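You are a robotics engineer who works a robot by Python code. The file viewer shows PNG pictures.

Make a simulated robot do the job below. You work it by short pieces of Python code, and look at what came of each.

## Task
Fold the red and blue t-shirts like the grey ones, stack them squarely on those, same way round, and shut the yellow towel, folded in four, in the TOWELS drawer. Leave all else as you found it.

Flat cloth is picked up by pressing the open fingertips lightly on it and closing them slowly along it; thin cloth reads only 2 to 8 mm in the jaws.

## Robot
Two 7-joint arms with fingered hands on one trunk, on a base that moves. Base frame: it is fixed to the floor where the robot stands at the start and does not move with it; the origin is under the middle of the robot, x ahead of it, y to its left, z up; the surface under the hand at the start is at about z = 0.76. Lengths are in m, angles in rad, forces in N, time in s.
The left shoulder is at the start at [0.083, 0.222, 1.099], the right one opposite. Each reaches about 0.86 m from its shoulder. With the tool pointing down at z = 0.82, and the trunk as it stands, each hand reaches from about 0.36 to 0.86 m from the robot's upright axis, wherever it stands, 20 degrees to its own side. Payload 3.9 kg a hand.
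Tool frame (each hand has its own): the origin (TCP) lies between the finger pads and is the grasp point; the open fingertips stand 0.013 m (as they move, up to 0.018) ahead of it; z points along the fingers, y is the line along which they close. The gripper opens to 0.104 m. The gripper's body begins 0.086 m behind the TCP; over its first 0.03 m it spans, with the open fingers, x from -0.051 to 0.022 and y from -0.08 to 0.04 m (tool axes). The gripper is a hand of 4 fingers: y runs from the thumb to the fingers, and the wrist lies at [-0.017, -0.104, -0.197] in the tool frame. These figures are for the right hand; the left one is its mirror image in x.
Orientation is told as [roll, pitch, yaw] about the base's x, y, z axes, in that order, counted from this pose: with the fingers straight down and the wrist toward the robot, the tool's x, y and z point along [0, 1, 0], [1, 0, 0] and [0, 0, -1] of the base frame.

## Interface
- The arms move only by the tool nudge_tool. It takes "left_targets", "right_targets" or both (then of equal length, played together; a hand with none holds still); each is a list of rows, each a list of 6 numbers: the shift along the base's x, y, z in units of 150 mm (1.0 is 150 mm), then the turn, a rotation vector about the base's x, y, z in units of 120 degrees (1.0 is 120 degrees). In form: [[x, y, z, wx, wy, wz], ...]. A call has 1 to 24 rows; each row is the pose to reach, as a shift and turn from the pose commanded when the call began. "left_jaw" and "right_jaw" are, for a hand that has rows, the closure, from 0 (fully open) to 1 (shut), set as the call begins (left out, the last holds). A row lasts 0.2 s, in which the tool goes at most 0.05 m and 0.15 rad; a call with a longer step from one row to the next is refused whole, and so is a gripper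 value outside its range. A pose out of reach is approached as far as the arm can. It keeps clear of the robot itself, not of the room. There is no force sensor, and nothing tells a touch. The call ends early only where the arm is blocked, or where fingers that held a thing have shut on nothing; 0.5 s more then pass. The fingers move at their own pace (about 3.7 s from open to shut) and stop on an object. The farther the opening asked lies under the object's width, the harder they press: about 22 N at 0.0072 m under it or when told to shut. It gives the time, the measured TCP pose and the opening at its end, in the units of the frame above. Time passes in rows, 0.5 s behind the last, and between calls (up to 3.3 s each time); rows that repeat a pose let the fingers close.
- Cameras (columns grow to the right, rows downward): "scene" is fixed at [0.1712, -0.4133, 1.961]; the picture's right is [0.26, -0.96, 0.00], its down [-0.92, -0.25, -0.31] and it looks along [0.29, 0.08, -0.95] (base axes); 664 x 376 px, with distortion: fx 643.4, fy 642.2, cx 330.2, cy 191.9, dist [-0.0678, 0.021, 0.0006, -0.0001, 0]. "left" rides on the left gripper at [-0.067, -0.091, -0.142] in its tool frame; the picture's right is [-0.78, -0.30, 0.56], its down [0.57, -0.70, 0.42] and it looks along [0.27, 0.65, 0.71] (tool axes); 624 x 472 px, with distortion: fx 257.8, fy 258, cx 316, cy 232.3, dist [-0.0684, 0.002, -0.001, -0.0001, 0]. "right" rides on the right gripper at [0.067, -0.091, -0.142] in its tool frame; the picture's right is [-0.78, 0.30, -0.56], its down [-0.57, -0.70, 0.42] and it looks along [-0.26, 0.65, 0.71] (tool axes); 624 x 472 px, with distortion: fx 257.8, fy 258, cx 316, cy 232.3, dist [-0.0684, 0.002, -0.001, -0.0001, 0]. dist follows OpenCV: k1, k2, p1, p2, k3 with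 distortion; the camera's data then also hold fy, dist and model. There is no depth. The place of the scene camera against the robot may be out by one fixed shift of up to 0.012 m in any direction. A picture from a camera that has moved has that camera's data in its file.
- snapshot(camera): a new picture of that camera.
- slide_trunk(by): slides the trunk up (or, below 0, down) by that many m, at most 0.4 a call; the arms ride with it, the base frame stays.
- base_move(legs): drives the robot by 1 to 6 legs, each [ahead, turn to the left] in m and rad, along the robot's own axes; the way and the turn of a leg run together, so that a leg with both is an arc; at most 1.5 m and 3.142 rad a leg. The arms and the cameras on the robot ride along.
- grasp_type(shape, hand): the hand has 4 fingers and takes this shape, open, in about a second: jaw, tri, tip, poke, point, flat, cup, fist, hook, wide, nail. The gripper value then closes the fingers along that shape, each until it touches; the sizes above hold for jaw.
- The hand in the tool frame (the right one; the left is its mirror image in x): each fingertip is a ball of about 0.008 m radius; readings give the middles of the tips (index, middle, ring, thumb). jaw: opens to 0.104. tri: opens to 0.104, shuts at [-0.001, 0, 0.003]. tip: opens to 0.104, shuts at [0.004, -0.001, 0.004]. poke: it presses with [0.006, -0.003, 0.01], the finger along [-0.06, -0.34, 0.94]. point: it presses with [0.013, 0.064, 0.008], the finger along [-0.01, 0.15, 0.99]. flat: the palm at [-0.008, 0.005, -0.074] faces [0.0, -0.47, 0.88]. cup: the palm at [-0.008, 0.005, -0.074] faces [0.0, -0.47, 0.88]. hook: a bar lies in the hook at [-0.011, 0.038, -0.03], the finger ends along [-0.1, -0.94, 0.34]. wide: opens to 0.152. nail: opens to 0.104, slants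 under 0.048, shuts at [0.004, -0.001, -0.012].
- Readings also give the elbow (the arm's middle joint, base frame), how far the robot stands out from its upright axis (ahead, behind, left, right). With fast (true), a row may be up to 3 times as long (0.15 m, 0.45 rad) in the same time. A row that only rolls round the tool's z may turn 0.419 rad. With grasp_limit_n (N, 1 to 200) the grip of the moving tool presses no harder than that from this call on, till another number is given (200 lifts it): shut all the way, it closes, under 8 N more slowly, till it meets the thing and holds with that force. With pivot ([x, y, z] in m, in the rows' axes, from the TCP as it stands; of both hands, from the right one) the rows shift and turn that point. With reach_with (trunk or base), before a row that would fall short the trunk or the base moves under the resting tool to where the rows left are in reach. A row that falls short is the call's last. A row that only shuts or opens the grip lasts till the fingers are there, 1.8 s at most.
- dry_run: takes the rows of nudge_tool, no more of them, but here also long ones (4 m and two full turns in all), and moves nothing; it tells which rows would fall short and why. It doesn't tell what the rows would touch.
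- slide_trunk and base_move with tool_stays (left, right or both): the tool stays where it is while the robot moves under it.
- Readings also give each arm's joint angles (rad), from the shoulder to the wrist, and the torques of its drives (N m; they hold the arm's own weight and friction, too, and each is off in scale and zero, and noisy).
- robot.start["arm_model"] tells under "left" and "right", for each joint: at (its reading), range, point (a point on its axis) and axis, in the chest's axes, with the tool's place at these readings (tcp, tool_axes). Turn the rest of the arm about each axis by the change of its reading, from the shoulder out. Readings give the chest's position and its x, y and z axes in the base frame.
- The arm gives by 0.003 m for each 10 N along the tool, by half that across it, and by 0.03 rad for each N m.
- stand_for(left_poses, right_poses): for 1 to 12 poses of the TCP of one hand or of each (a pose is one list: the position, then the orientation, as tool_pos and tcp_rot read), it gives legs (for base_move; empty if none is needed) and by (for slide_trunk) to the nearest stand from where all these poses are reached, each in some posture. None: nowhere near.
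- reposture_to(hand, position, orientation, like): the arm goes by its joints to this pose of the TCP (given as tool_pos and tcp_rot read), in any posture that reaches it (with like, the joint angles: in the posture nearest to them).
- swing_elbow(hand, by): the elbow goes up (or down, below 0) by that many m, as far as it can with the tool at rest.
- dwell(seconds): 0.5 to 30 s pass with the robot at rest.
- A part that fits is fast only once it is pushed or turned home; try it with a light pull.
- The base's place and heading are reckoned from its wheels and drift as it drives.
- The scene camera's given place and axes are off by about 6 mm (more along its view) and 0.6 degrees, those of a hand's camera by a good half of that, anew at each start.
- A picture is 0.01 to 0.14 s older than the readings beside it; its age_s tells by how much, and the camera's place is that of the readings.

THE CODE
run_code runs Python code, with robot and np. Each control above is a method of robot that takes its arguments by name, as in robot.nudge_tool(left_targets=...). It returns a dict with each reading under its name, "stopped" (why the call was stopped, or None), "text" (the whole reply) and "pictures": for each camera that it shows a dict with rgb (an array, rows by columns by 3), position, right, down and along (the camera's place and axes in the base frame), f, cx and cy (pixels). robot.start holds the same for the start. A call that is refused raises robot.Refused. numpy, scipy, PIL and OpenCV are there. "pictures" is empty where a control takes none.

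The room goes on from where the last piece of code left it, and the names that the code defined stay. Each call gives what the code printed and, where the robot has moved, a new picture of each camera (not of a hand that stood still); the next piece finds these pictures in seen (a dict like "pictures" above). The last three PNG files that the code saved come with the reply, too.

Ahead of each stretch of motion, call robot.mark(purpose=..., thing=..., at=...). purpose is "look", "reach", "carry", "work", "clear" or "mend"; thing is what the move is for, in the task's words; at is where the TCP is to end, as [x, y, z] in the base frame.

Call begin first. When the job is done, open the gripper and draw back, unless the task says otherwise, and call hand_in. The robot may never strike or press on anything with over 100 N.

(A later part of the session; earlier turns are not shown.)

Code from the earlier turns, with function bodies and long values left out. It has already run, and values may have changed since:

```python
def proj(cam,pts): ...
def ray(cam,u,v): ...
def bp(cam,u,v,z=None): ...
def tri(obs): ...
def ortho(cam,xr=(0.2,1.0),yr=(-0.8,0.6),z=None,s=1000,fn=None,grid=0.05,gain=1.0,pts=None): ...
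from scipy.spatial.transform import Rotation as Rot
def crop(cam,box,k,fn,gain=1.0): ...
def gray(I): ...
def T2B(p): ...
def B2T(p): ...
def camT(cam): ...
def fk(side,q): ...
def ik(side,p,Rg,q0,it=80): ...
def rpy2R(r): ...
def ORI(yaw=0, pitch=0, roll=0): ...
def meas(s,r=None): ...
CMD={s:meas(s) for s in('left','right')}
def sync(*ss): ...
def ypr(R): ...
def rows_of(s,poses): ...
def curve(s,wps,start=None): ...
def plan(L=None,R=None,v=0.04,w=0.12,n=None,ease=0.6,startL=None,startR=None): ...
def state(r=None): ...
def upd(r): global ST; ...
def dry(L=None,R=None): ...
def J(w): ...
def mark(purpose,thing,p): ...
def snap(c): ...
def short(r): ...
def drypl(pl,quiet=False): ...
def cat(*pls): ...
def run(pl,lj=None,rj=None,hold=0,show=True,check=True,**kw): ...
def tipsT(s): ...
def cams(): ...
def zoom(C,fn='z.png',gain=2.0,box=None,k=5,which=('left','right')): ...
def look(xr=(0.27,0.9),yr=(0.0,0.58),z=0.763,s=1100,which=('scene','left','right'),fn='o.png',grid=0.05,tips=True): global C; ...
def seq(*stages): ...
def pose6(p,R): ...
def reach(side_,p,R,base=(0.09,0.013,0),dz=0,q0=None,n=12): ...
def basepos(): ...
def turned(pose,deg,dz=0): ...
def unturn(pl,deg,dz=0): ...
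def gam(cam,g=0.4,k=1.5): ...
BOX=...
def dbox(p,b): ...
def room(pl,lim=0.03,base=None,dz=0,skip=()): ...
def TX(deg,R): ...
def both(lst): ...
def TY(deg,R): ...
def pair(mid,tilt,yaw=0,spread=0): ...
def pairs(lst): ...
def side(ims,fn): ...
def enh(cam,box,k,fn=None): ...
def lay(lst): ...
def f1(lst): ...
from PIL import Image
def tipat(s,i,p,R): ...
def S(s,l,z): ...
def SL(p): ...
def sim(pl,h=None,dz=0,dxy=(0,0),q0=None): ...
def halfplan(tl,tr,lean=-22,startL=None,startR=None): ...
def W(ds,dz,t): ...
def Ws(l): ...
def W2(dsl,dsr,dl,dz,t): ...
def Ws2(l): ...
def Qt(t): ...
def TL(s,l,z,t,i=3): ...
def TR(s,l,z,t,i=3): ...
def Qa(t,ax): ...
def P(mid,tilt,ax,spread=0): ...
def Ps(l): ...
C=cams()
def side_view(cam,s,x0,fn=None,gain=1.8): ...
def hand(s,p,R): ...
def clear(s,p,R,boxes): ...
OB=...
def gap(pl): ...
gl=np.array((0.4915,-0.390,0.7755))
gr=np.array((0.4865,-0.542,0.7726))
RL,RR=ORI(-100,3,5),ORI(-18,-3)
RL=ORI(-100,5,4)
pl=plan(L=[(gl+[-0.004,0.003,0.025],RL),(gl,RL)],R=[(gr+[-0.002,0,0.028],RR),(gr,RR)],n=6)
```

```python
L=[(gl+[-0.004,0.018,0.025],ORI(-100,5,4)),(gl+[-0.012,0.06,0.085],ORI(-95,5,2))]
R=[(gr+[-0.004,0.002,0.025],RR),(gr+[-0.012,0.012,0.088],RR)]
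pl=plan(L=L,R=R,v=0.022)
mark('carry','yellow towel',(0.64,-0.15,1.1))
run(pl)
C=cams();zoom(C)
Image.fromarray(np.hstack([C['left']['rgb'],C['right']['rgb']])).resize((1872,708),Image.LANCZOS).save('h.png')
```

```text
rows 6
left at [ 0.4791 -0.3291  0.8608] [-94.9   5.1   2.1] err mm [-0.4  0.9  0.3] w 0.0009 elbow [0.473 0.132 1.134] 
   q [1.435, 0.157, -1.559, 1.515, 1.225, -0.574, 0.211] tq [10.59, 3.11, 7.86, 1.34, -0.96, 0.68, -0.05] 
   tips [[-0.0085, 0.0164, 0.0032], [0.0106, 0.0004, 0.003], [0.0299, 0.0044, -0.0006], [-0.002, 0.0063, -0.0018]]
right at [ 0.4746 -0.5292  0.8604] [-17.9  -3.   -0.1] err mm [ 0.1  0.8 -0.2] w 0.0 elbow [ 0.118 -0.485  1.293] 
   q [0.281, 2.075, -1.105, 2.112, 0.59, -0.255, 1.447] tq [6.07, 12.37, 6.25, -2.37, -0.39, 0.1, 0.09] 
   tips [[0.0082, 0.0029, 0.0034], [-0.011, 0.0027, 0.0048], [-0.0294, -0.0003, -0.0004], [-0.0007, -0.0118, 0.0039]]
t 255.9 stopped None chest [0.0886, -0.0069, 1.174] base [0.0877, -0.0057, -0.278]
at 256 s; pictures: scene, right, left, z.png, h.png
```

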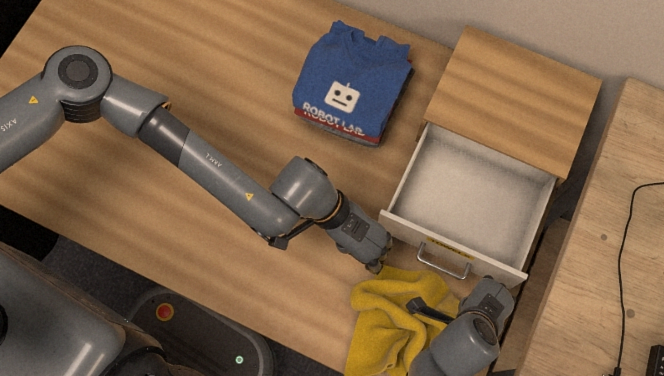

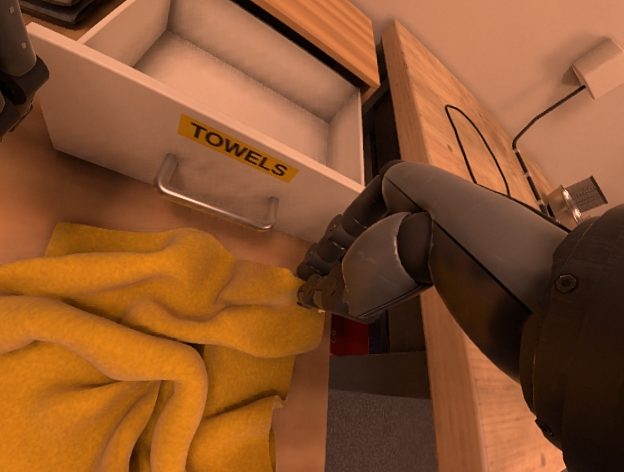

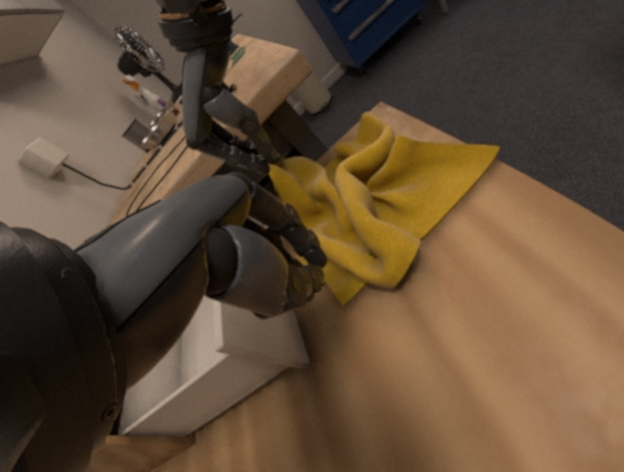

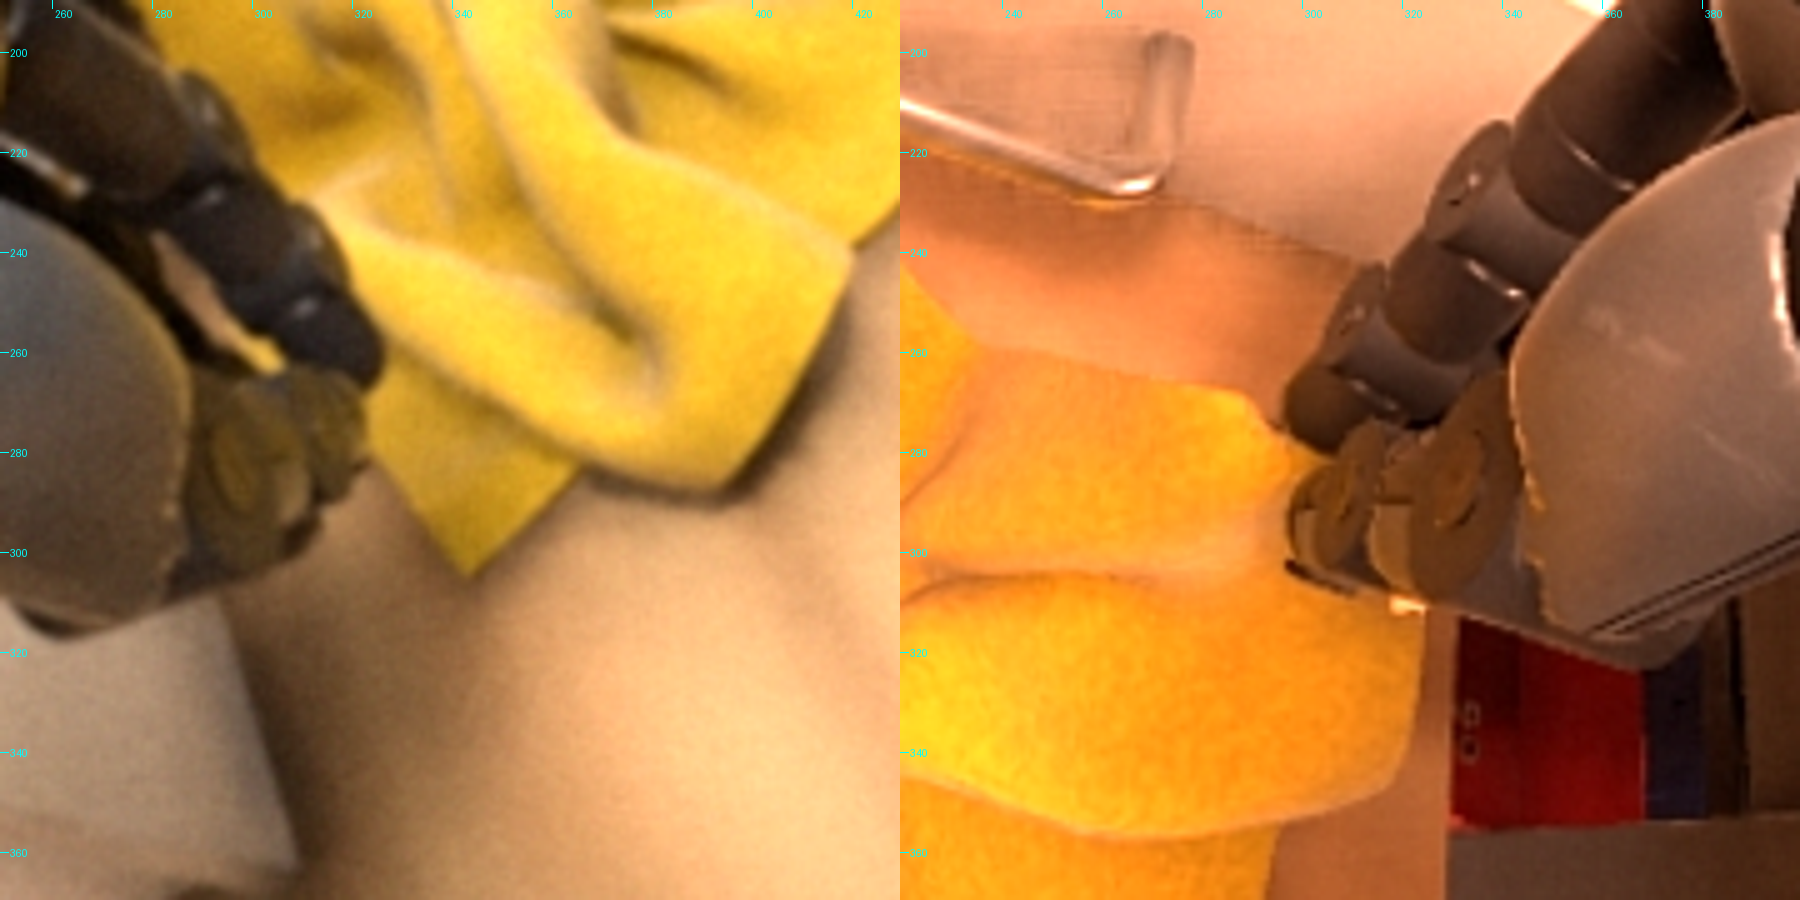

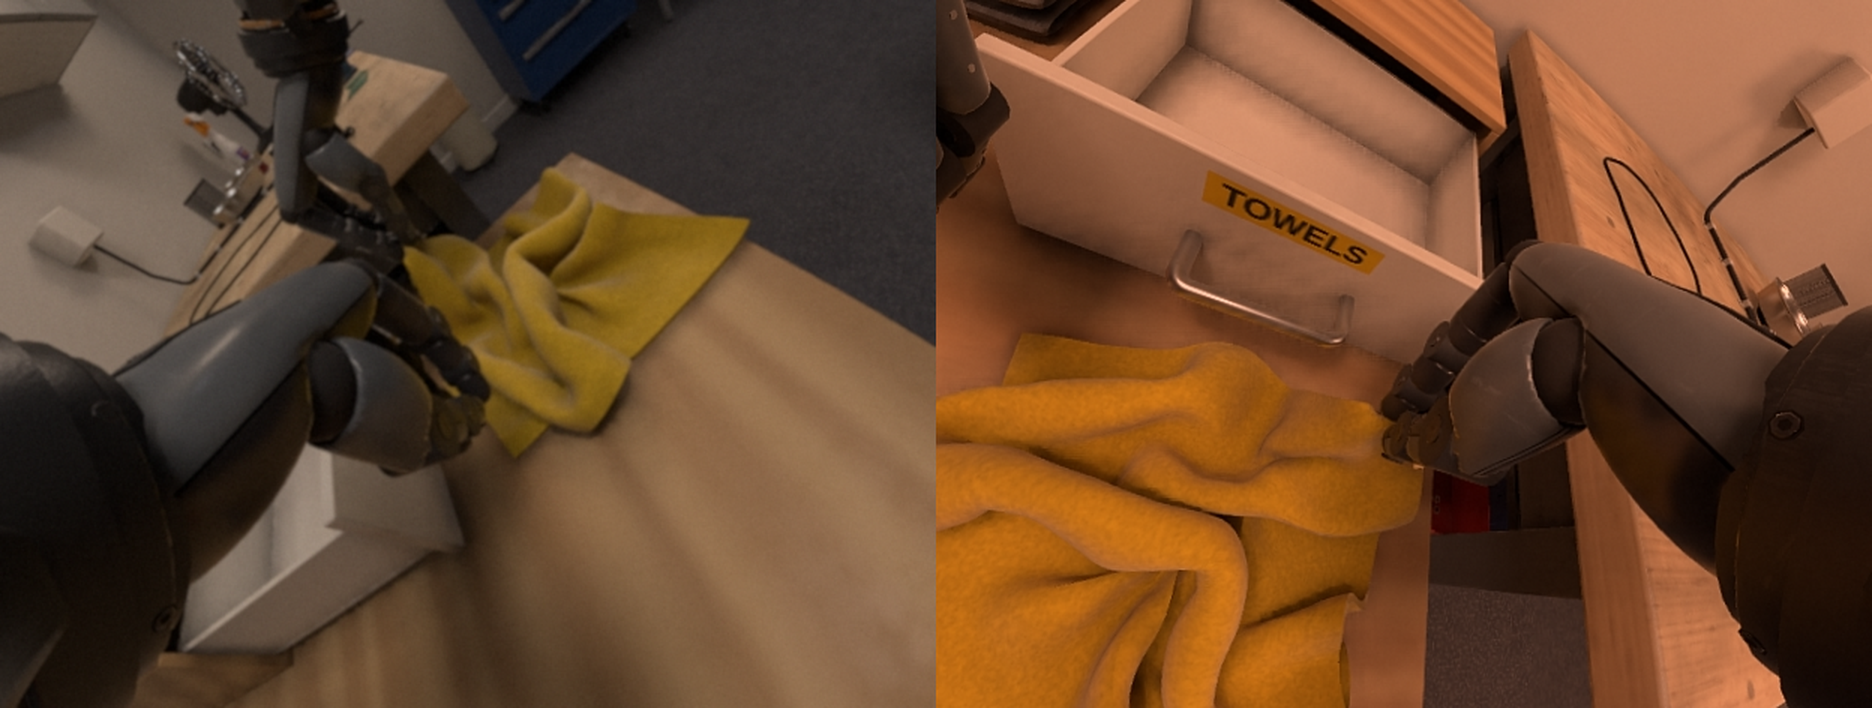

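```python
look(xr=(0.38,0.58),yr=(-0.5,-0.3),z=0.763,s=3200,grid=0.02)
Lc,Rc=C['left'],C['right']
print(tri([(Lc,343.5,305),(Rc,57,222)]),tri([(Lc,393,287),(Rc,-20,275)]))
```

```text
(array([ 0.4981528 , -0.3545186 ,  0.77609668]), [array([ 2.3, -1.3]), array([ 1.3, -3.4])]) (array([ 0.44664728, -0.33420912,  0.78388078]), [array([ 1.6, -1.1]), array([ 1.2, -2.7])])
at 256 s; pictures: o.png
```

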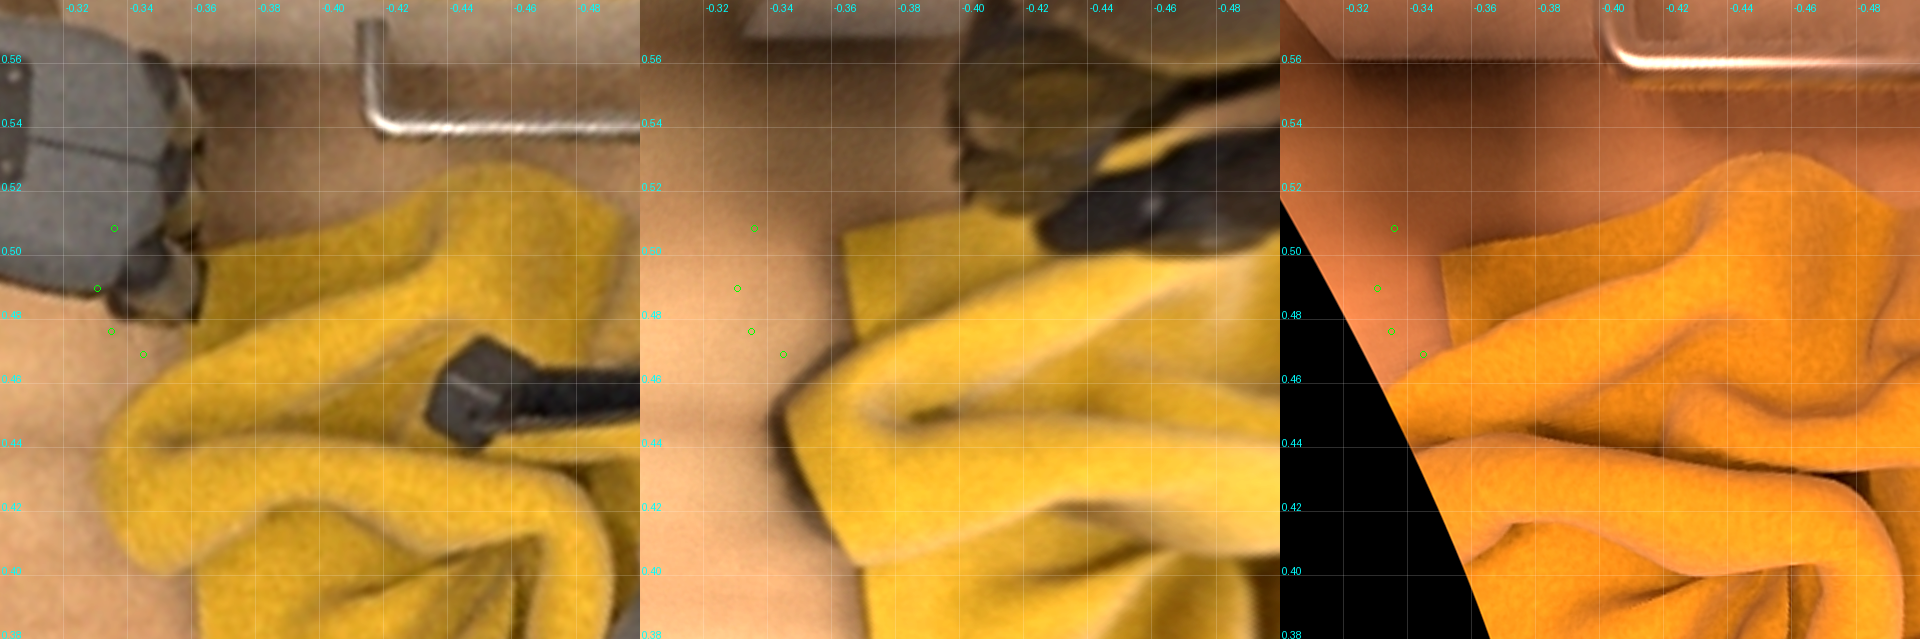

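```python
Rd=ORI(-92,-4,3)
def LI(p,R_=Rd): return (np.array(p)-R_@[-0.0087,0.0232,0.0037],R_)
A=[LI((0.493,-0.366,0.815)),LI((0.4965,-0.3745,0.7735))]
B=[LI((0.499,-0.335,0.7735)),LI((0.505,-0.285,0.7735)),LI((0.555,-0.245,0.7735))]
Cc=[LI((0.555,-0.250,0.795),ORI(-92,0,2))]
r0_=CMD['right']
pl=seq(dict(L=A,R=[r0_,r0_],n=7),dict(L=B,R=[((0.473,-0.52,0.862),RR),((0.471,-0.495,0.868),RR),((0.47,-0.46,0.872),ORI(-12,-3))],v=0.022),dict(L=Cc,R=[((0.47,-0.46,0.872),ORI(-12,-3))],n=2))
cc=[clear('left',p+[-0.007,0.006,0],R_,dict(OB,drawer=BOX['drawer'])) for p,R_ in pl['left']];print({k:min(c[k] for c in cc) for k in cc[0]},gap(pl),len(pl['left']),drypl(pl))
```

```text
{'handle': 0.003, 'front': 0.012, 'bench': 0.23, 'drawer': 0.012} 0.088 18 True
at 256 s; pictures: scene
```

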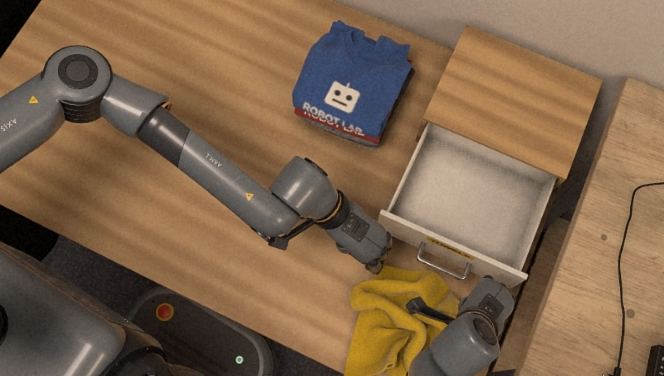

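```python
Rd=ORI(-99,-1,5)
A=[LI((0.493,-0.366,0.815),Rd),LI((0.4965,-0.374,0.7735),Rd)]
B=[LI((0.499,-0.335,0.7735),Rd),LI((0.505,-0.285,0.7735),Rd),LI((0.555,-0.245,0.7735),Rd)]
Cc=[LI((0.555,-0.250,0.797),ORI(-95,1,2))]
pl=seq(dict(L=A,R=[r0_,r0_],n=7),dict(L=B,R=[((0.473,-0.52,0.862),RR),((0.471,-0.495,0.868),RR),((0.47,-0.46,0.872),ORI(-12,-3))],v=0.022),dict(L=Cc,R=[((0.47,-0.46,0.872),ORI(-12,-3))],n=2))
cc=[clear('left',p+[-0.007,0.006,0],R_,dict(OB,drawer=BOX['drawer'])) for p,R_ in pl['left']];m={k:min(c[k] for c in cc) for k in cc[0]};print(m);assert m['handle']>0.007
mark('mend','yellow towel corner',B[-1][0])
run(pl,lj=J(0.03))
look(xr=(0.27,0.63),yr=(-0.55,-0.18),z=0.763,s=1750,grid=0.02)
Image.fromarray(np.hstack([C['left']['rgb'],C['right']['rgb']])).resize((1872,708),Image.LANCZOS).save('h.png')
```

```text
{'handle': 0.001, 'front': 0.013, 'bench': 0.228, 'drawer': 0.013}
Traceback (most recent call last):
  File "code139", line 6, in <module>
    cc=[clear('left',p+[-0.007,0.006,0],R_,dict(OB,drawer=BOX['drawer'])) for p,R_ in pl['left']];m={k:min(c[k] for c in cc) for k in cc[0]};print(m);assert m['handle']>0.007
                                                                                                                                                             ^^^^^^^^^^^^^^^^^
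AssertionError
at 256 s; pictures: none, as the robot has not moved
```

```python
for yaw in (-60,-70,-80,-90):
  for pt,ro in((0,0),(0,5),(-3,5)):
    p,R_=LI((0.4965,-0.374,0.7735),ORI(yaw,pt,ro));print(yaw,pt,ro,clear('left',p+[-0.007,0.006,0],R_,OB),hand('left',p,R_)[[0,8,16,24]].round(3).tolist())
```

```text
-60 0 0 {'handle': 0.021, 'front': 0.014, 'bench': 0.237} [[0.496, -0.374, 0.774], [0.513, -0.364, 0.774], [0.532, -0.353, 0.774], [0.481, -0.33, 0.774]]
-60 0 5 {'handle': 0.02, 'front': 0.016, 'bench': 0.236} [[0.496, -0.374, 0.774], [0.513, -0.364, 0.776], [0.531, -0.354, 0.778], [0.481, -0.33, 0.775]]
-60 -3 5 {'handle': 0.019, 'front': 0.015, 'bench': 0.234} [[0.496, -0.374, 0.774], [0.513, -0.364, 0.776], [0.532, -0.354, 0.778], [0.481, -0.33, 0.777]]
-70 0 0 {'handle': 0.017, 'front': 0.014, 'bench': 0.235} [[0.496, -0.374, 0.774], [0.515, -0.367, 0.774], [0.535, -0.36, 0.774], [0.489, -0.328, 0.774]]
-70 0 5 {'handle': 0.017, 'front': 0.017, 'bench': 0.235} [[0.496, -0.374, 0.774], [0.515, -0.367, 0.776], [0.534, -0.36, 0.778], [0.489, -0.328, 0.775]]
-70 -3 5 {'handle': 0.016, 'front': 0.017, 'bench': 0.233} [[0.496, -0.374, 0.774], [0.515, -0.367, 0.776], [0.535, -0.36, 0.778], [0.489, -0.328, 0.777]]
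-80 0 0 {'handle': 0.014, 'front': 0.013, 'bench': 0.234} [[0.496, -0.374, 0.774], [0.516, -0.37, 0.774], [0.537, -0.367, 0.774], [0.497, -0.327, 0.774]]
-80 0 5 {'handle': 0.014, 'front': 0.019, 'bench': 0.234} [[0.496, -0.374, 0.774], [0.516, -0.37, 0.776], [0.536, -0.367, 0.778], [0.497, -0.327, 0.775]]
-80 -3 5 {'handle': 0.012, 'front': 0.019, 'bench': 0.232} [[0.496, -0.374, 0.774], [0.516, -0.371, 0.776], [0.536, -0.367, 0.778], [0.497, -0.327, 0.777]]
-90 0 0 {'handle': 0.007, 'front': 0.009, 'bench': 0.234} [[0.496, -0.374, 0.774], [0.516, -0.374, 0.774], [0.537, -0.374, 0.774], [0.505, -0.328, 0.774]]
-90 0 5 {'handle': 0.007, 'front': 0.018, 'bench': 0.234} [[0.496, -0.374, 0.774], [0.516, -0.374, 0.776], [0.537, -0.374, 0.778], [0.505, -0.328, 0.775]]
-90 -3 5 {'handle': 0.005, 'front': 0.018, 'bench': 0.232} [[0.496, -0.374, 0.774], [0.516, -0.374, 0.776], [0.537, -0.374, 0.778], [0.505, -0.328, 0.777]]
at 256 s; pictures: none, as the robot has not moved
```

```python
Rd=ORI(-78,-1,4)
A=[LI((0.492,-0.366,0.815),Rd),LI((0.4965,-0.374,0.7735),Rd)]
B=[LI((0.498,-0.335,0.7735),Rd),LI((0.504,-0.285,0.7735),Rd),LI((0.555,-0.245,0.7735),ORI(-82,-1,4))]
Cc=[LI((0.555,-0.250,0.797),ORI(-86,1,2))]
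pl=seq(dict(L=A,R=[r0_,r0_],n=7),dict(L=B,R=[((0.473,-0.52,0.862),RR),((0.471,-0.495,0.868),RR),((0.47,-0.46,0.872),ORI(-12,-3))],v=0.022),dict(L=Cc,R=[((0.47,-0.46,0.872),ORI(-12,-3))],n=2))
cc=[clear('left',p+[-0.007,0.006,0],R_,dict(OB,drawer=BOX['drawer'])) for p,R_ in pl['left']];m={k:min(c[k] for c in cc) for k in cc[0]};print(m);assert m['handle']>0.007
mark('mend','yellow towel corner',B[-1][0])
run(pl,lj=J(0.03))
look(xr=(0.27,0.63),yr=(-0.55,-0.18),z=0.763,s=1750,grid=0.02)
Image.fromarray(np.hstack([C['left']['rgb'],C['right']['rgb']])).resize((1872,708),Image.LANCZOS).save('h.png')
```

```text
{'handle': 0.015, 'front': 0.014, 'bench': 0.234, 'drawer': 0.014}
rows 18
left at [ 0.5615 -0.2254  0.8006] [-86.    1.    1.8] err mm [-0.4  0.8  0. ] w 0.0297 elbow [0.487 0.193 1.144] 
   q [1.424, 0.372, -1.737, 1.559, 1.23, -0.445, 0.258] tq [11.78, 3.86, 7.19, 0.02, -0.89, 0.59, 0.01] 
   tips [[-0.0093, 0.023, 0.0042], [0.0105, 0.0223, 0.0044], [0.0316, 0.023, 0.0004], [-0.0001, -0.0236, 0.0028]]
right at [ 0.4695 -0.4596  0.872 ] [-12.2  -3.1   0. ] err mm [-0.5  0.4  0. ] w 0.0 elbow [ 0.114 -0.478  1.306] 
   q [0.321, 2.121, -1.119, 2.288, 0.457, -0.318, 1.532] tq [6.54, 11.81, 5.53, -1.25, -0.47, 0.1, 0.15] 
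   tips [[0.0082, 0.0029, 0.0034], [-0.011, 0.0027, 0.0048], [-0.0294, -0.0003, -0.0004], [-0.0007, -0.0118, 0.0039]]
t 260.2 stopped None chest [0.0887, -0.0071, 1.175] base [0.0877, -0.0057, -0.278]
at 260 s; pictures: scene, right, left, o.png, h.png
```

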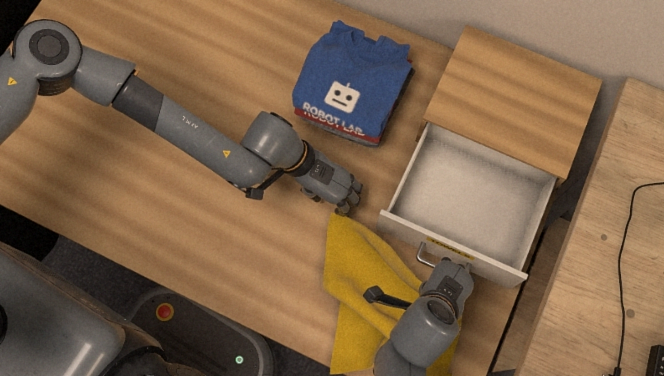

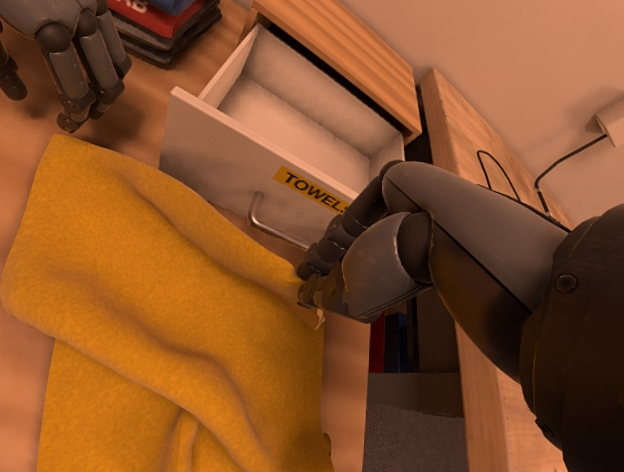

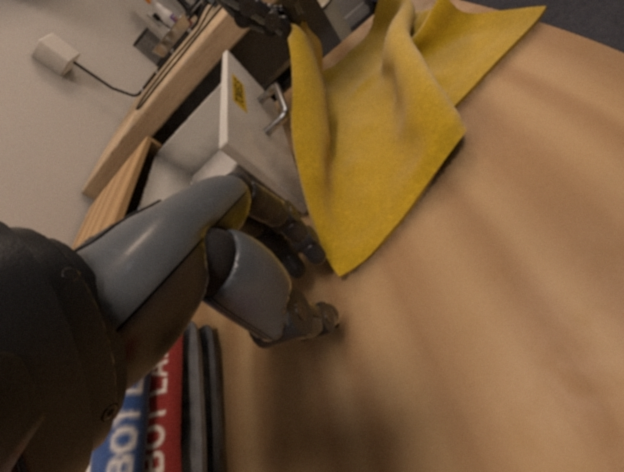

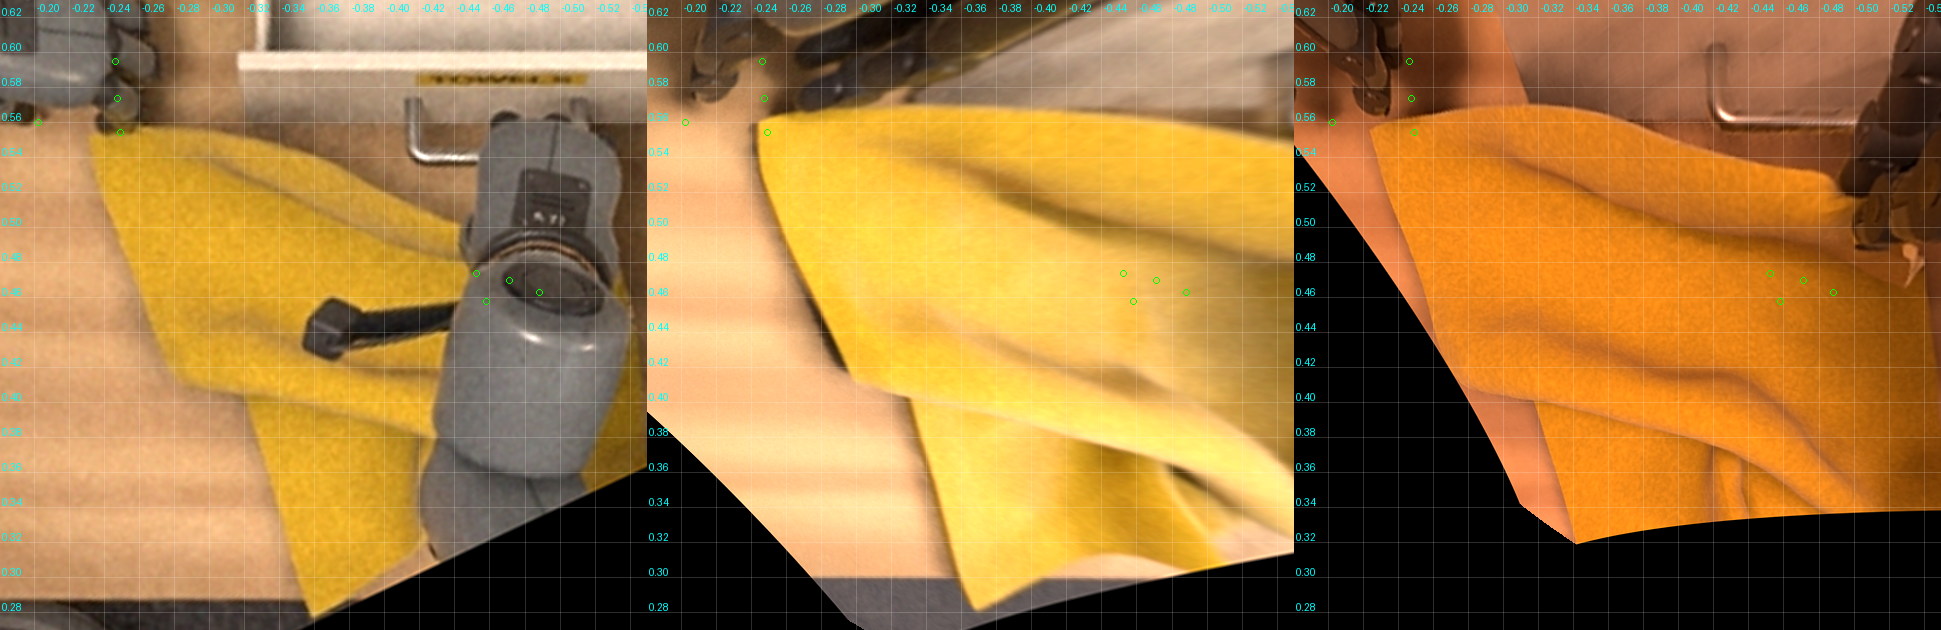

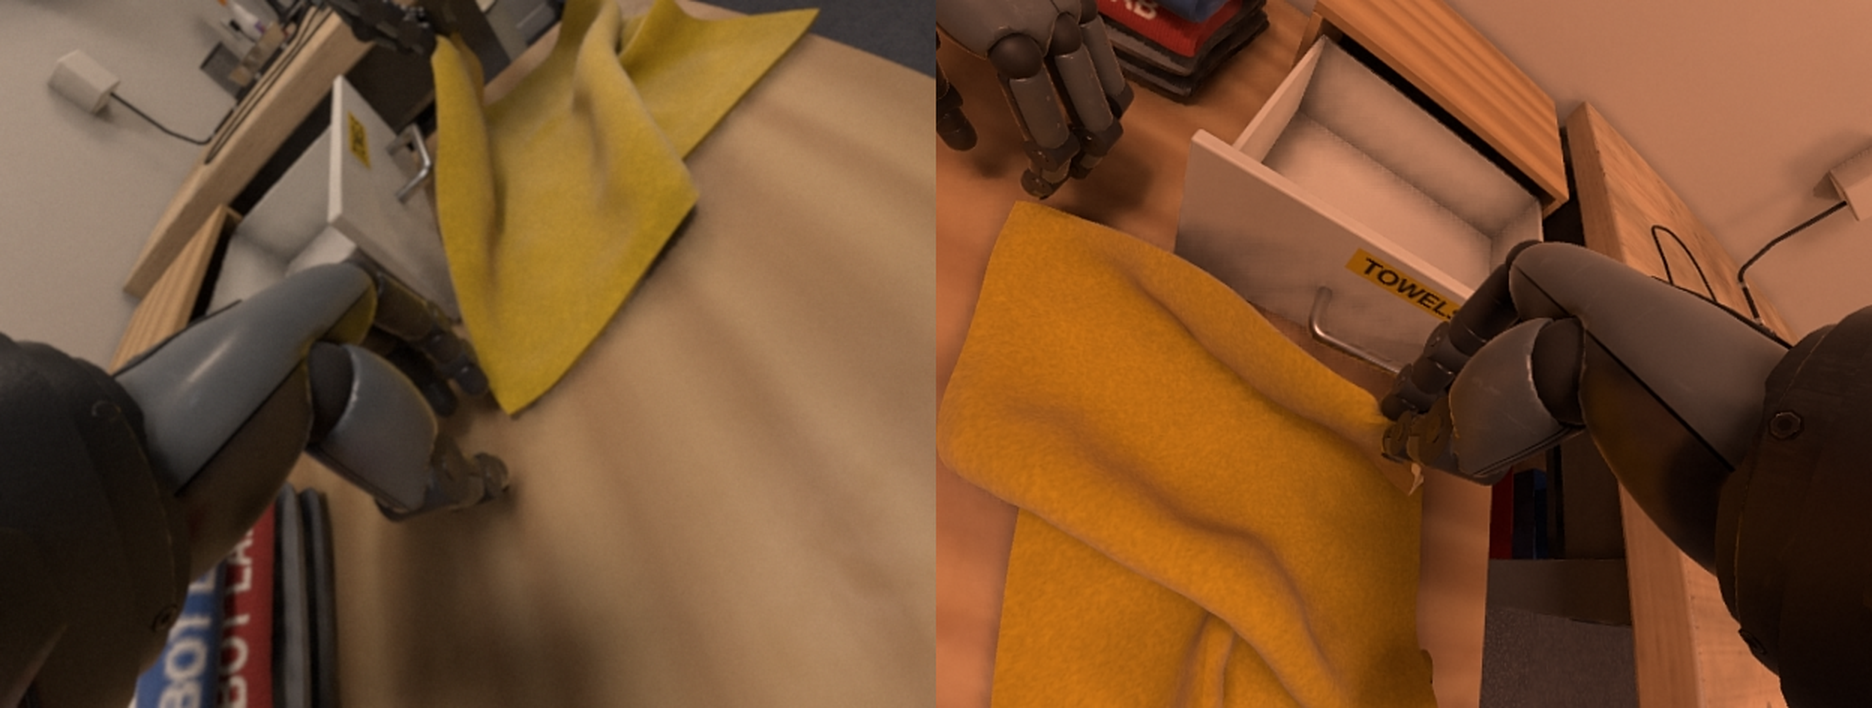

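```python
RL=ORI(-108,3,1)
gl=np.array((0.5455,-0.2385,0))-RL@[0,-0.0236,0.0028];gl[2]=0.7763
print(gl,clear('left',gl+[-0.007,0.006,0],RL,OB))
pl=plan(L=[(gl+[0.004,0.008,0.02],ORI(-102,3,1)),(gl,RL)],n=5)
mark('reach','yellow towel corner',gl)
run(pl,show=False)
run(plan(L=[(gl+[0,0.001,0],RL)],n=5),lj=1,hold=1)
C=cams();zoom(C,which=('left',))
crop(C['right'],(0,40,200,240),5,'z1.png',1.5);
```

```text
[ 0.538216   -0.26075973  0.7763    ] {'handle': 0.091, 'front': 0.008, 'bench': 0.318}
rows 6
left at [ 0.5366 -0.2621  0.7795] [-108.3    3.5    1.1] err mm [-1.6 -2.3  3.2] w 0.0 elbow [0.469 0.15  1.103] 
   q [1.312, 0.18, -1.531, 1.26, 1.798, -0.644, -0.695] tq [10.08, 3.71, 3.95, 0.07, -0.71, -0.23, -0.08] 
   tips [[-0.0064, 0.0058, 0.005], [0.0111, 0.0094, 0.005], [0.0291, 0.0015, -0.0002], [0.0, -0.0125, 0.0036]]
right at [ 0.4696 -0.4595  0.8723] [-12.2  -3.    0. ] err mm [-0.4  0.5  0.3] w 0.0 elbow [ 0.114 -0.478  1.306] 
   q [0.323, 2.121, -1.119, 2.288, 0.456, -0.318, 1.532] tq [5.56, 11.92, 5.04, -2.14, -0.5, -0.17, 0.11] 
   tips [[0.0082, 0.0029, 0.0034], [-0.011, 0.0027, 0.0048], [-0.0294, -0.0003, -0.0004], [-0.0007, -0.0118, 0.0039]]
t 264.7 stopped None chest [0.0879, -0.0068, 1.175] base [0.0877, -0.0057, -0.278]
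at 265 s; pictures: scene, left, z.png, z1.png
```

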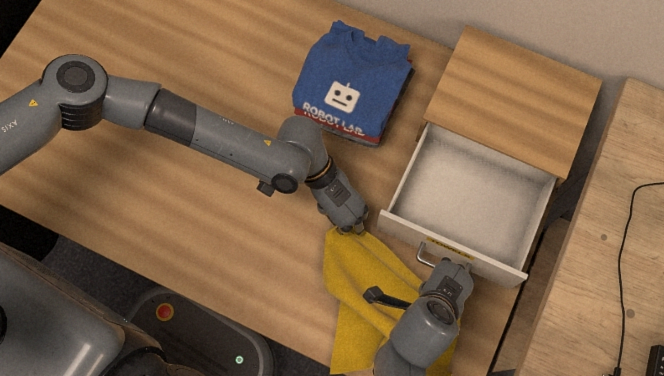

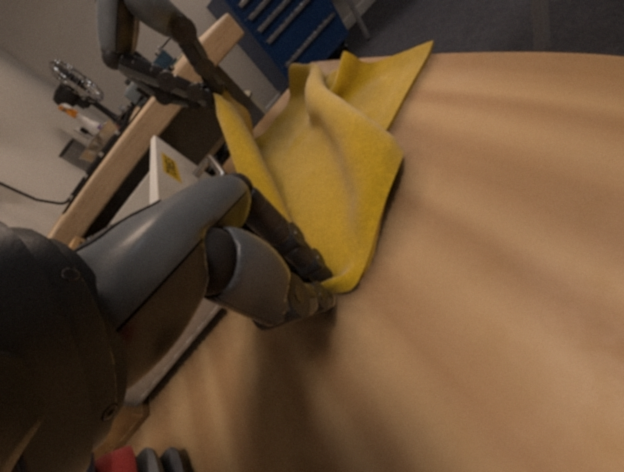

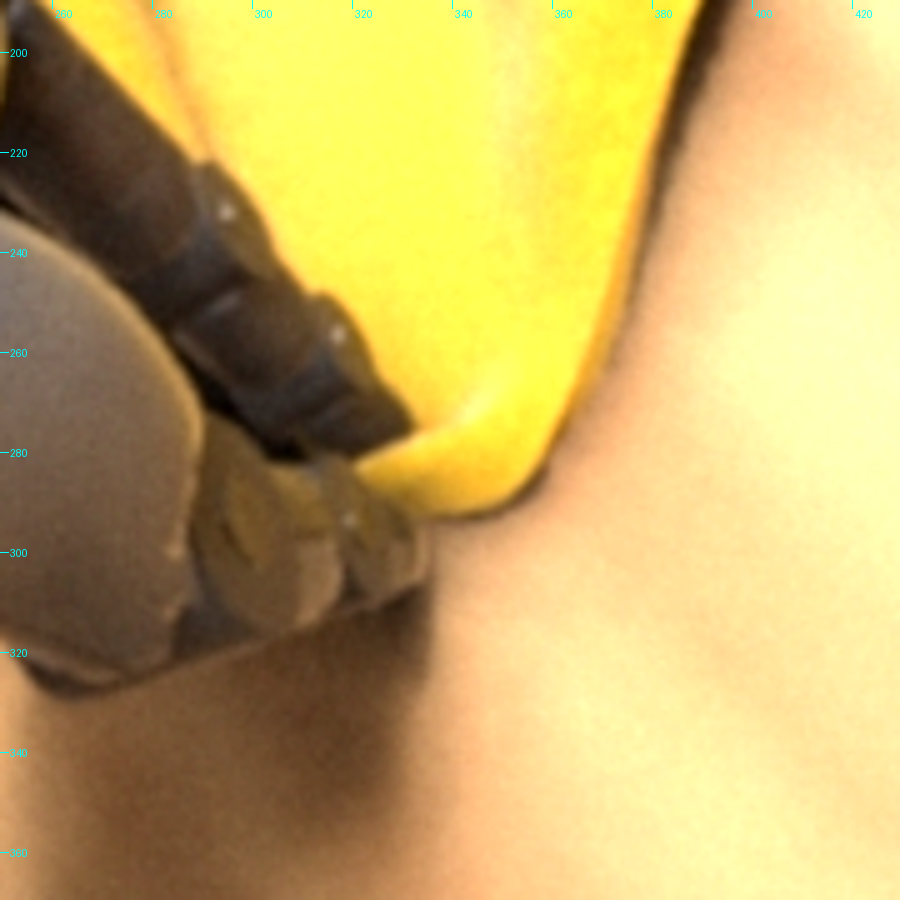

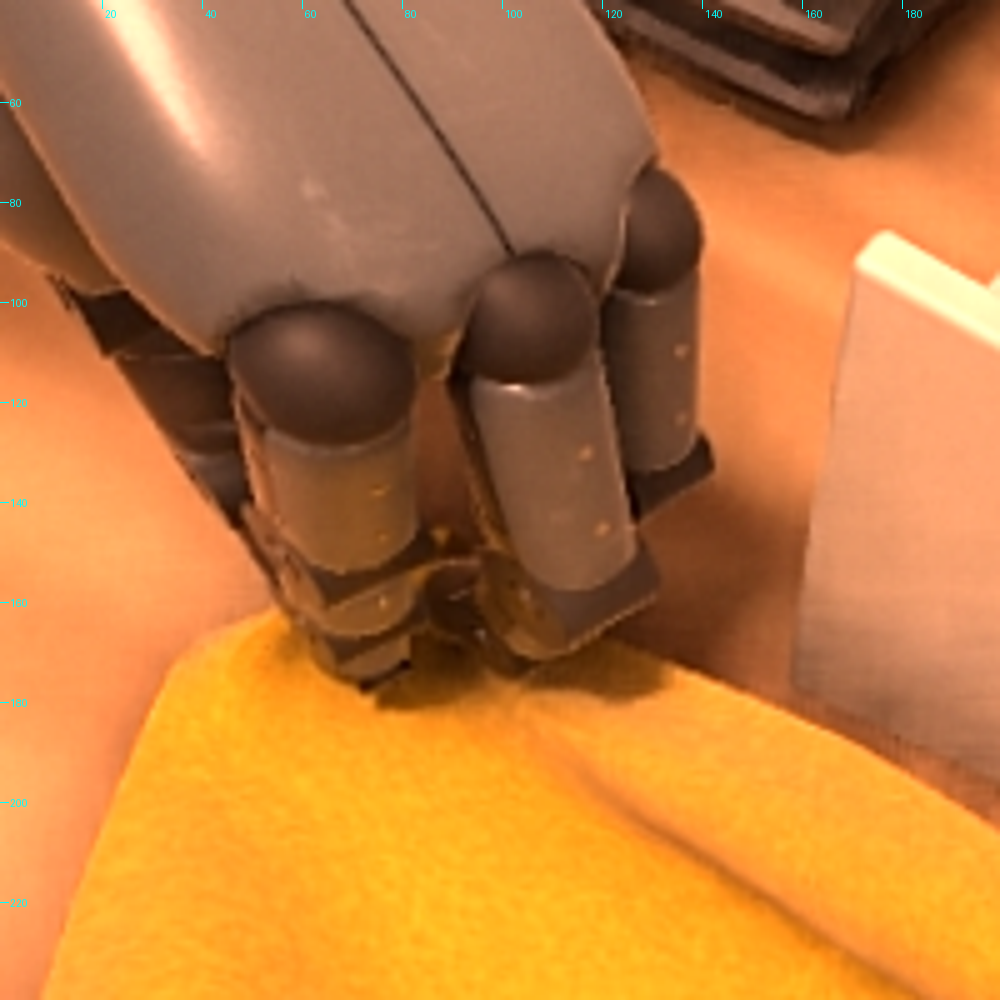

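```python
def T2(mid,d,tl,yl=-100,yr=-10,tr=None,ax=0):
    Q=Rot.from_euler('z',ax,degrees=True).as_matrix();h=Q@[0,d/2,0];tr=tl if tr is None else tr
    return (np.array(mid)+h,Q@TY(tl,ORI(yl))),(np.array(mid)-h,Q@TY(tr,ORI(yr)))
def Ts(l): w=[T2(*x) for x in l];return dict(L=[x[0] for x in w],R=[x[1] for x in w])
bc=-0.03
for t1,t2,yl_,yr_ in ((40,0,-70,10),(50,0,-60,10),(40,-10,-70,20),(30,-10,-80,20),(50,10,-70,40)):
    w=[((0.52,-0.32,0.92),0.225,8,-100,-8,None,-12),((0.57,-0.2,1.06),0.232,t1*0.6,yl_-10,yr_-5,None,-5),((0.645,bc,1.17),0.235,t1,yl_,yr_),
       ((0.62,bc,1.11),0.235,t1*0.85,yl_,yr_),((0.53,bc,1.02),0.235,(t1+t2)/2,yl_,yr_),((0.47,bc,0.95),0.235,t2,yl_,yr_),((0.56,bc,0.89),0.235,0,yl_-15,yr_-10),((0.645,bc,0.79),0.235,0,-100,-15)]
    pl=plan(**Ts(w),v=0.045,w=0.13)
    print(t1,t2,yl_,yr_,len(pl['left']),drypl(pl),{s:(v['emax'],v['bad'],v['elb']) for s,v in sim(pl).items()})
```

```text
DRY(24 rows): left hand would fall short: row 15, 16, 17, 18 (row 15: joint 4, 6 at its end (1 is at the shoulder); short by 0.038 m and 0.07 rad; another posture of the arm reaches the last pose; with reach_with the robot looks for a place from which the rows are in reach)
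right hand would fall short: row 15, 16, 17, 18, 19, 20, 21, 22, 23, 24 (row 15: joint 4 at its end (1 is at the shoulder); short by 0.045 m and 0.087 rad; the last pose is in reach with the trunk moved by 0.15 m; with reach_with the robot looks for a place from which the rows are in reach)
40 0 -70 10 40 False {'left': (0.0604, [21, 22, 23, 24, 25, 26, 27, 28, 29, 30], 0.474), 'right': (0.1393, [23, 24, 25, 26, 27, 28, 29, 30, 31, 32, 33, 34, 35, 36, 37, 38, 39], 0.478)}
DRY(24 rows): left hand would fall short: row 14, 15, 16, 17, 18, 19 (row 14: the arm would meet the robot's body; short by 0.043 m and 0.087 rad; another posture of the arm reaches the last pose; with reach_with the robot looks for a place from which the rows are in reach)
right hand would fall short: row 15, 16, 17, 18, 19, 20, 21, 22, 23, 24 (row 15: joint 4 at its end (1 is at the shoulder); short by 0.054 m and 0.14 rad; the last pose is in reach with the trunk moved by 0.15 m; with reach_with the robot looks for a place from which the rows are in reach)
50 0 -60 10 45 False {'left': (0.0596, [24, 25, 26, 27, 28, 29, 30, 31, 32, 33, 34], 0.473), 'right': (0.1393, [26, 27, 28, 29, 30, 31, 32, 33, 35, 36, 37, 38, 39, 40, 41, 42, 43, 44], 0.478)}
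DRY(24 rows): left hand would fall short: row 15, 16, 17 (row 15: joint 4, 6 at its end (1 is at the shoulder); short by 0.046 m and 0.14 rad; another posture of the arm reaches the last pose; with reach_with the robot looks for a place from which the rows are in reach)
right hand would fall short: row 15, 16, 17, 18, 20, 21, 22, 23, 24 (row 15: joint 2, 4 at its end (1 is at the shoulder); short by 0.031 m and 0.087 rad; the last pose is in reach with the trunk moved by 0.15 m; with reach_with the robot looks for a place from which the rows are in reach)
40 -10 -70 20 42 False {'left': (0.0365, [22, 23, 24, 25, 26, 27, 28, 29, 30], 0.473), 'right': (0.1393, [24, 25, 26, 27, 28, 29, 30, 33, 34, 35, 36, 37, 38, 39, 40, 41], 0.478)}
DRY(24 rows): right hand would fall short: row 16, 17, 18, 20, 21, 22, 23, 24 (row 16: joint 2, 4 at its end (1 is at the shoulder); short by 0.062 m and 0.175 rad; the last pose is in reach with the trunk moved by 0.15 m; with reach_with the robot looks for a place from which the rows are in reach)
30 -10 -80 20 41 False {'left': (0.0054, [26, 27], 0.477), 'right': (0.1393, [24, 25, 26, 27, 28, 29, 32, 33, 34, 35, 36, 37, 38, 39, 40], 0.478)}
DRY(24 rows): left hand would fall short: row 14, 15, 16, 17 (row 14: the arm would meet the robot's body; short by 0.036 m and 0.07 rad; another posture of the arm reaches the last pose; with reach_with the robot looks for a place from which the rows are in reach)
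right hand would fall short: row 19, 20, 21, 22, 23, 24 (row 19: joint 1, 2 at its end (1 is at the shoulder); short by 0.035 m and 0.157 rad; the last pose is in reach with the trunk moved by 0.15 m; with reach_with the robot looks for a place from which the rows are in reach)
50 10 -70 40 51 False {'left': (0.0485, [26, 27, 28, 29, 30, 31, 32], 0.488), 'right': (0.1393, [37, 38, 39, 40, 41, 42, 43, 44, 45, 46, 47, 48, 49, 50], 0.478)}
at 265 s; pictures: scene
```

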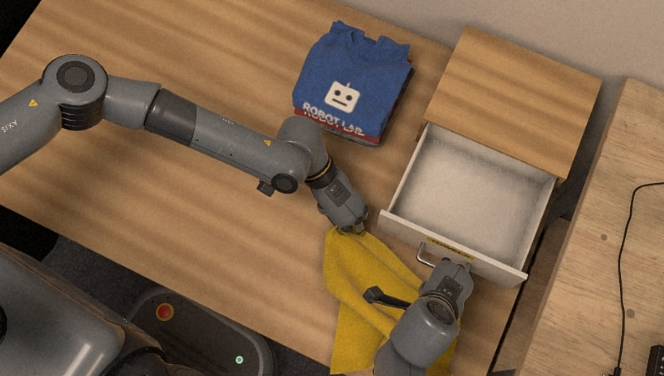

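```python
qn={'right':np.array([0.9,0.5,-0.95,1.3,0.7,-0.9,0.5]),'left':np.array([0.8,0.5,-0.8,1.3,0.7,-0.9,0.3])}
st=((0.75,0.05,1.08),ORI(0,10))
for name,sgn in (('yaw+90',1),('yaw-90',-1)):
  for ro in (0,12):
    y=90*sgn;bm=-0.46
    wp=[((0.72,-0.2,1.08),ORI(y/2,0,-sgn*ro/2)),((0.665,bm-0.09*sgn,1.08),ORI(y,-10*sgn,-sgn*ro)),((0.665,bm-0.09*sgn,0.955),ORI(y,-10*sgn,-sgn*ro)),((0.665,bm-0.04*sgn,0.92),ORI(y,0,-sgn*ro)),((0.665,bm+0.03*sgn,0.85),ORI(y,8,-sgn*ro/2)),((0.665,bm+0.065*sgn,0.80),ORI(y,12,-sgn*ro/2))]
    pl=plan(R=wp,startR=st)
    for h in(-16,-6,5,10):
        print(name,ro,h,[(dz,sim(pl,h,dz,q0=qn)['right']['emax']) for dz in (0,-0.08)])
```

```text
yaw+90 0 -16 [(0, 0.0512), (-0.08, 0.0626)]
yaw+90 0 -6 [(0, 0.0275), (-0.08, 0.0374)]
yaw+90 0 5 [(0, 0.0072), (-0.08, 0.0339)]
yaw+90 0 10 [(0, 0.0003), (-0.08, 0.0243)]
yaw+90 12 -16 [(0, 0.0244), (-0.08, 0.0384)]
yaw+90 12 -6 [(0, 0.0003), (-0.08, 0.014)]
yaw+90 12 5 [(0, 0.0003), (-0.08, 0.0003)]
yaw+90 12 10 [(0, 0.0003), (-0.08, 0.0003)]
yaw-90 0 -16 [(0, 0.0003), (-0.08, 0.0)]
yaw-90 0 -6 [(0, 0.0003), (-0.08, 0.0003)]
yaw-90 0 5 [(0, 0.0003), (-0.08, 0.0001)]
yaw-90 0 10 [(0, 0.0002), (-0.08, 0.0002)]
yaw-90 12 -16 [(0, 0.0003), (-0.08, 0.0)]
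yaw-90 12 -6 [(0, 0.0003), (-0.08, 0.0003)]
yaw-90 12 5 [(0, 0.0002), (-0.08, 0.0003)]
yaw-90 12 10 [(0, 0.0), (-0.08, 0.0003)]
at 265 s; pictures: none, as the robot has not moved
```

```python
bc=0.13
for t1,t2,yl_,yr_ in ((40,10,-80,15),(50,15,-80,30),(30,0,-85,10)):
    w1=[((0.52,-0.31,0.92),0.225,8,-100,-5,None,-12),((0.57,-0.13,1.07),0.232,t1*0.7,yl_-5,yr_-5,None,-5),((0.65,0.08,1.16),0.235,t1,yl_,yr_),((0.72,bc,1.17),0.235,t1,yl_,yr_)]
    w2=[((0.705,bc,1.11),0.235,t1*0.85,yl_,yr_),((0.61,bc,1.02),0.235,(t1+t2)/2,yl_,yr_),((0.55,bc,0.95),0.235,t2,yl_,yr_),((0.64,bc,0.89),0.235,5,yl_-10,yr_-5),((0.725,bc,0.79),0.235,5,-100,0)]
    pl=plan(**Ts(w1+w2),v=0.045,w=0.13)
    print(t1,t2,yl_,yr_,len(pl['left']),drypl(pl),{s:(v['emax'],v['bad'],v['elb']) for s,v in sim(pl).items()});room(pl,skip=('table',))
```

```text
DRY(24 rows): right hand would fall short: row 9, 10, 11, 12, 13, 14, 15, 16, 17, 18, 19, 20, 21, 22, 23, 24 (row 9: joint 2, 4 at its end (1 is at the shoulder); short by 0.06 m and 0.122 rad; another posture of the arm reaches the last pose; with reach_with the robot looks for a place from which the rows are in reach)
40 10 -80 15 44 False {'left': (0.0003, [], 0.494), 'right': (0.2568, [13, 14, 15, 16, 17, 21, 22, 23, 24, 25, 26, 27, 28, 29, 30, 31, 32, 33, 34, 35, 36, 37, 38, 39, 40, 41, 42, 43], 0.478)}
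  near: {('left', 'knuck', 'drawer'): (0.008, 0), ('right', 'knuck', 'stack'): (0.018, 43), ('right', 'palm', 'stack'): (0.02, 43)}
DRY(24 rows): right hand would fall short: row 13, 14, 15, 16, 17, 18, 19, 20, 21, 22, 23, 24 (row 13: joint 1, 2 at its end (1 is at the shoulder); short by 0.035 m and 0.017 rad; another posture of the arm reaches the last pose; with reach_with the robot looks for a place from which the rows are in reach)
50 15 -80 30 46 False {'left': (0.0158, [18, 19, 20, 21], 0.503), 'right': (0.2568, [22, 23, 24, 25, 26, 27, 28, 29, 30, 31, 32, 33, 34, 35, 36, 37, 38, 39, 40, 41, 42, 43, 44, 45], 0.478)}
  near: {('left', 'knuck', 'drawer'): (0.009, 0), ('left', 'elbow', 'panel'): (0.027, 33), ('right', 'knuck', 'stack'): (0.018, 45), ('right', 'palm', 'stack'): (0.02, 45)}
DRY(24 rows): right hand would fall short: row 8, 9, 10, 11, 12, 13, 14, 15, 16, 17, 18, 19, 20, 21, 22, 23, 24 (row 8: joint 2, 4 at its end (1 is at the shoulder); short by 0.013 m and 0.017 rad; another posture of the arm reaches the last pose; with reach_with the robot looks for a place from which the rows are in reach)
30 0 -85 10 44 False {'left': (0.0, [], 0.492), 'right': (0.2566, [13, 14, 15, 16, 17, 21, 22, 23, 24, 25, 26, 27, 28, 29, 30, 31, 32, 33, 34, 35, 36, 37, 38, 39, 40, 41, 42, 43], 0.478)}
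  near: {('left', 'knuck', 'drawer'): (0.008, 0), ('right', 'knuck', 'stack'): (0.018, 43), ('right', 'palm', 'stack'): (0.02, 43)}
at 265 s; pictures: scene
```

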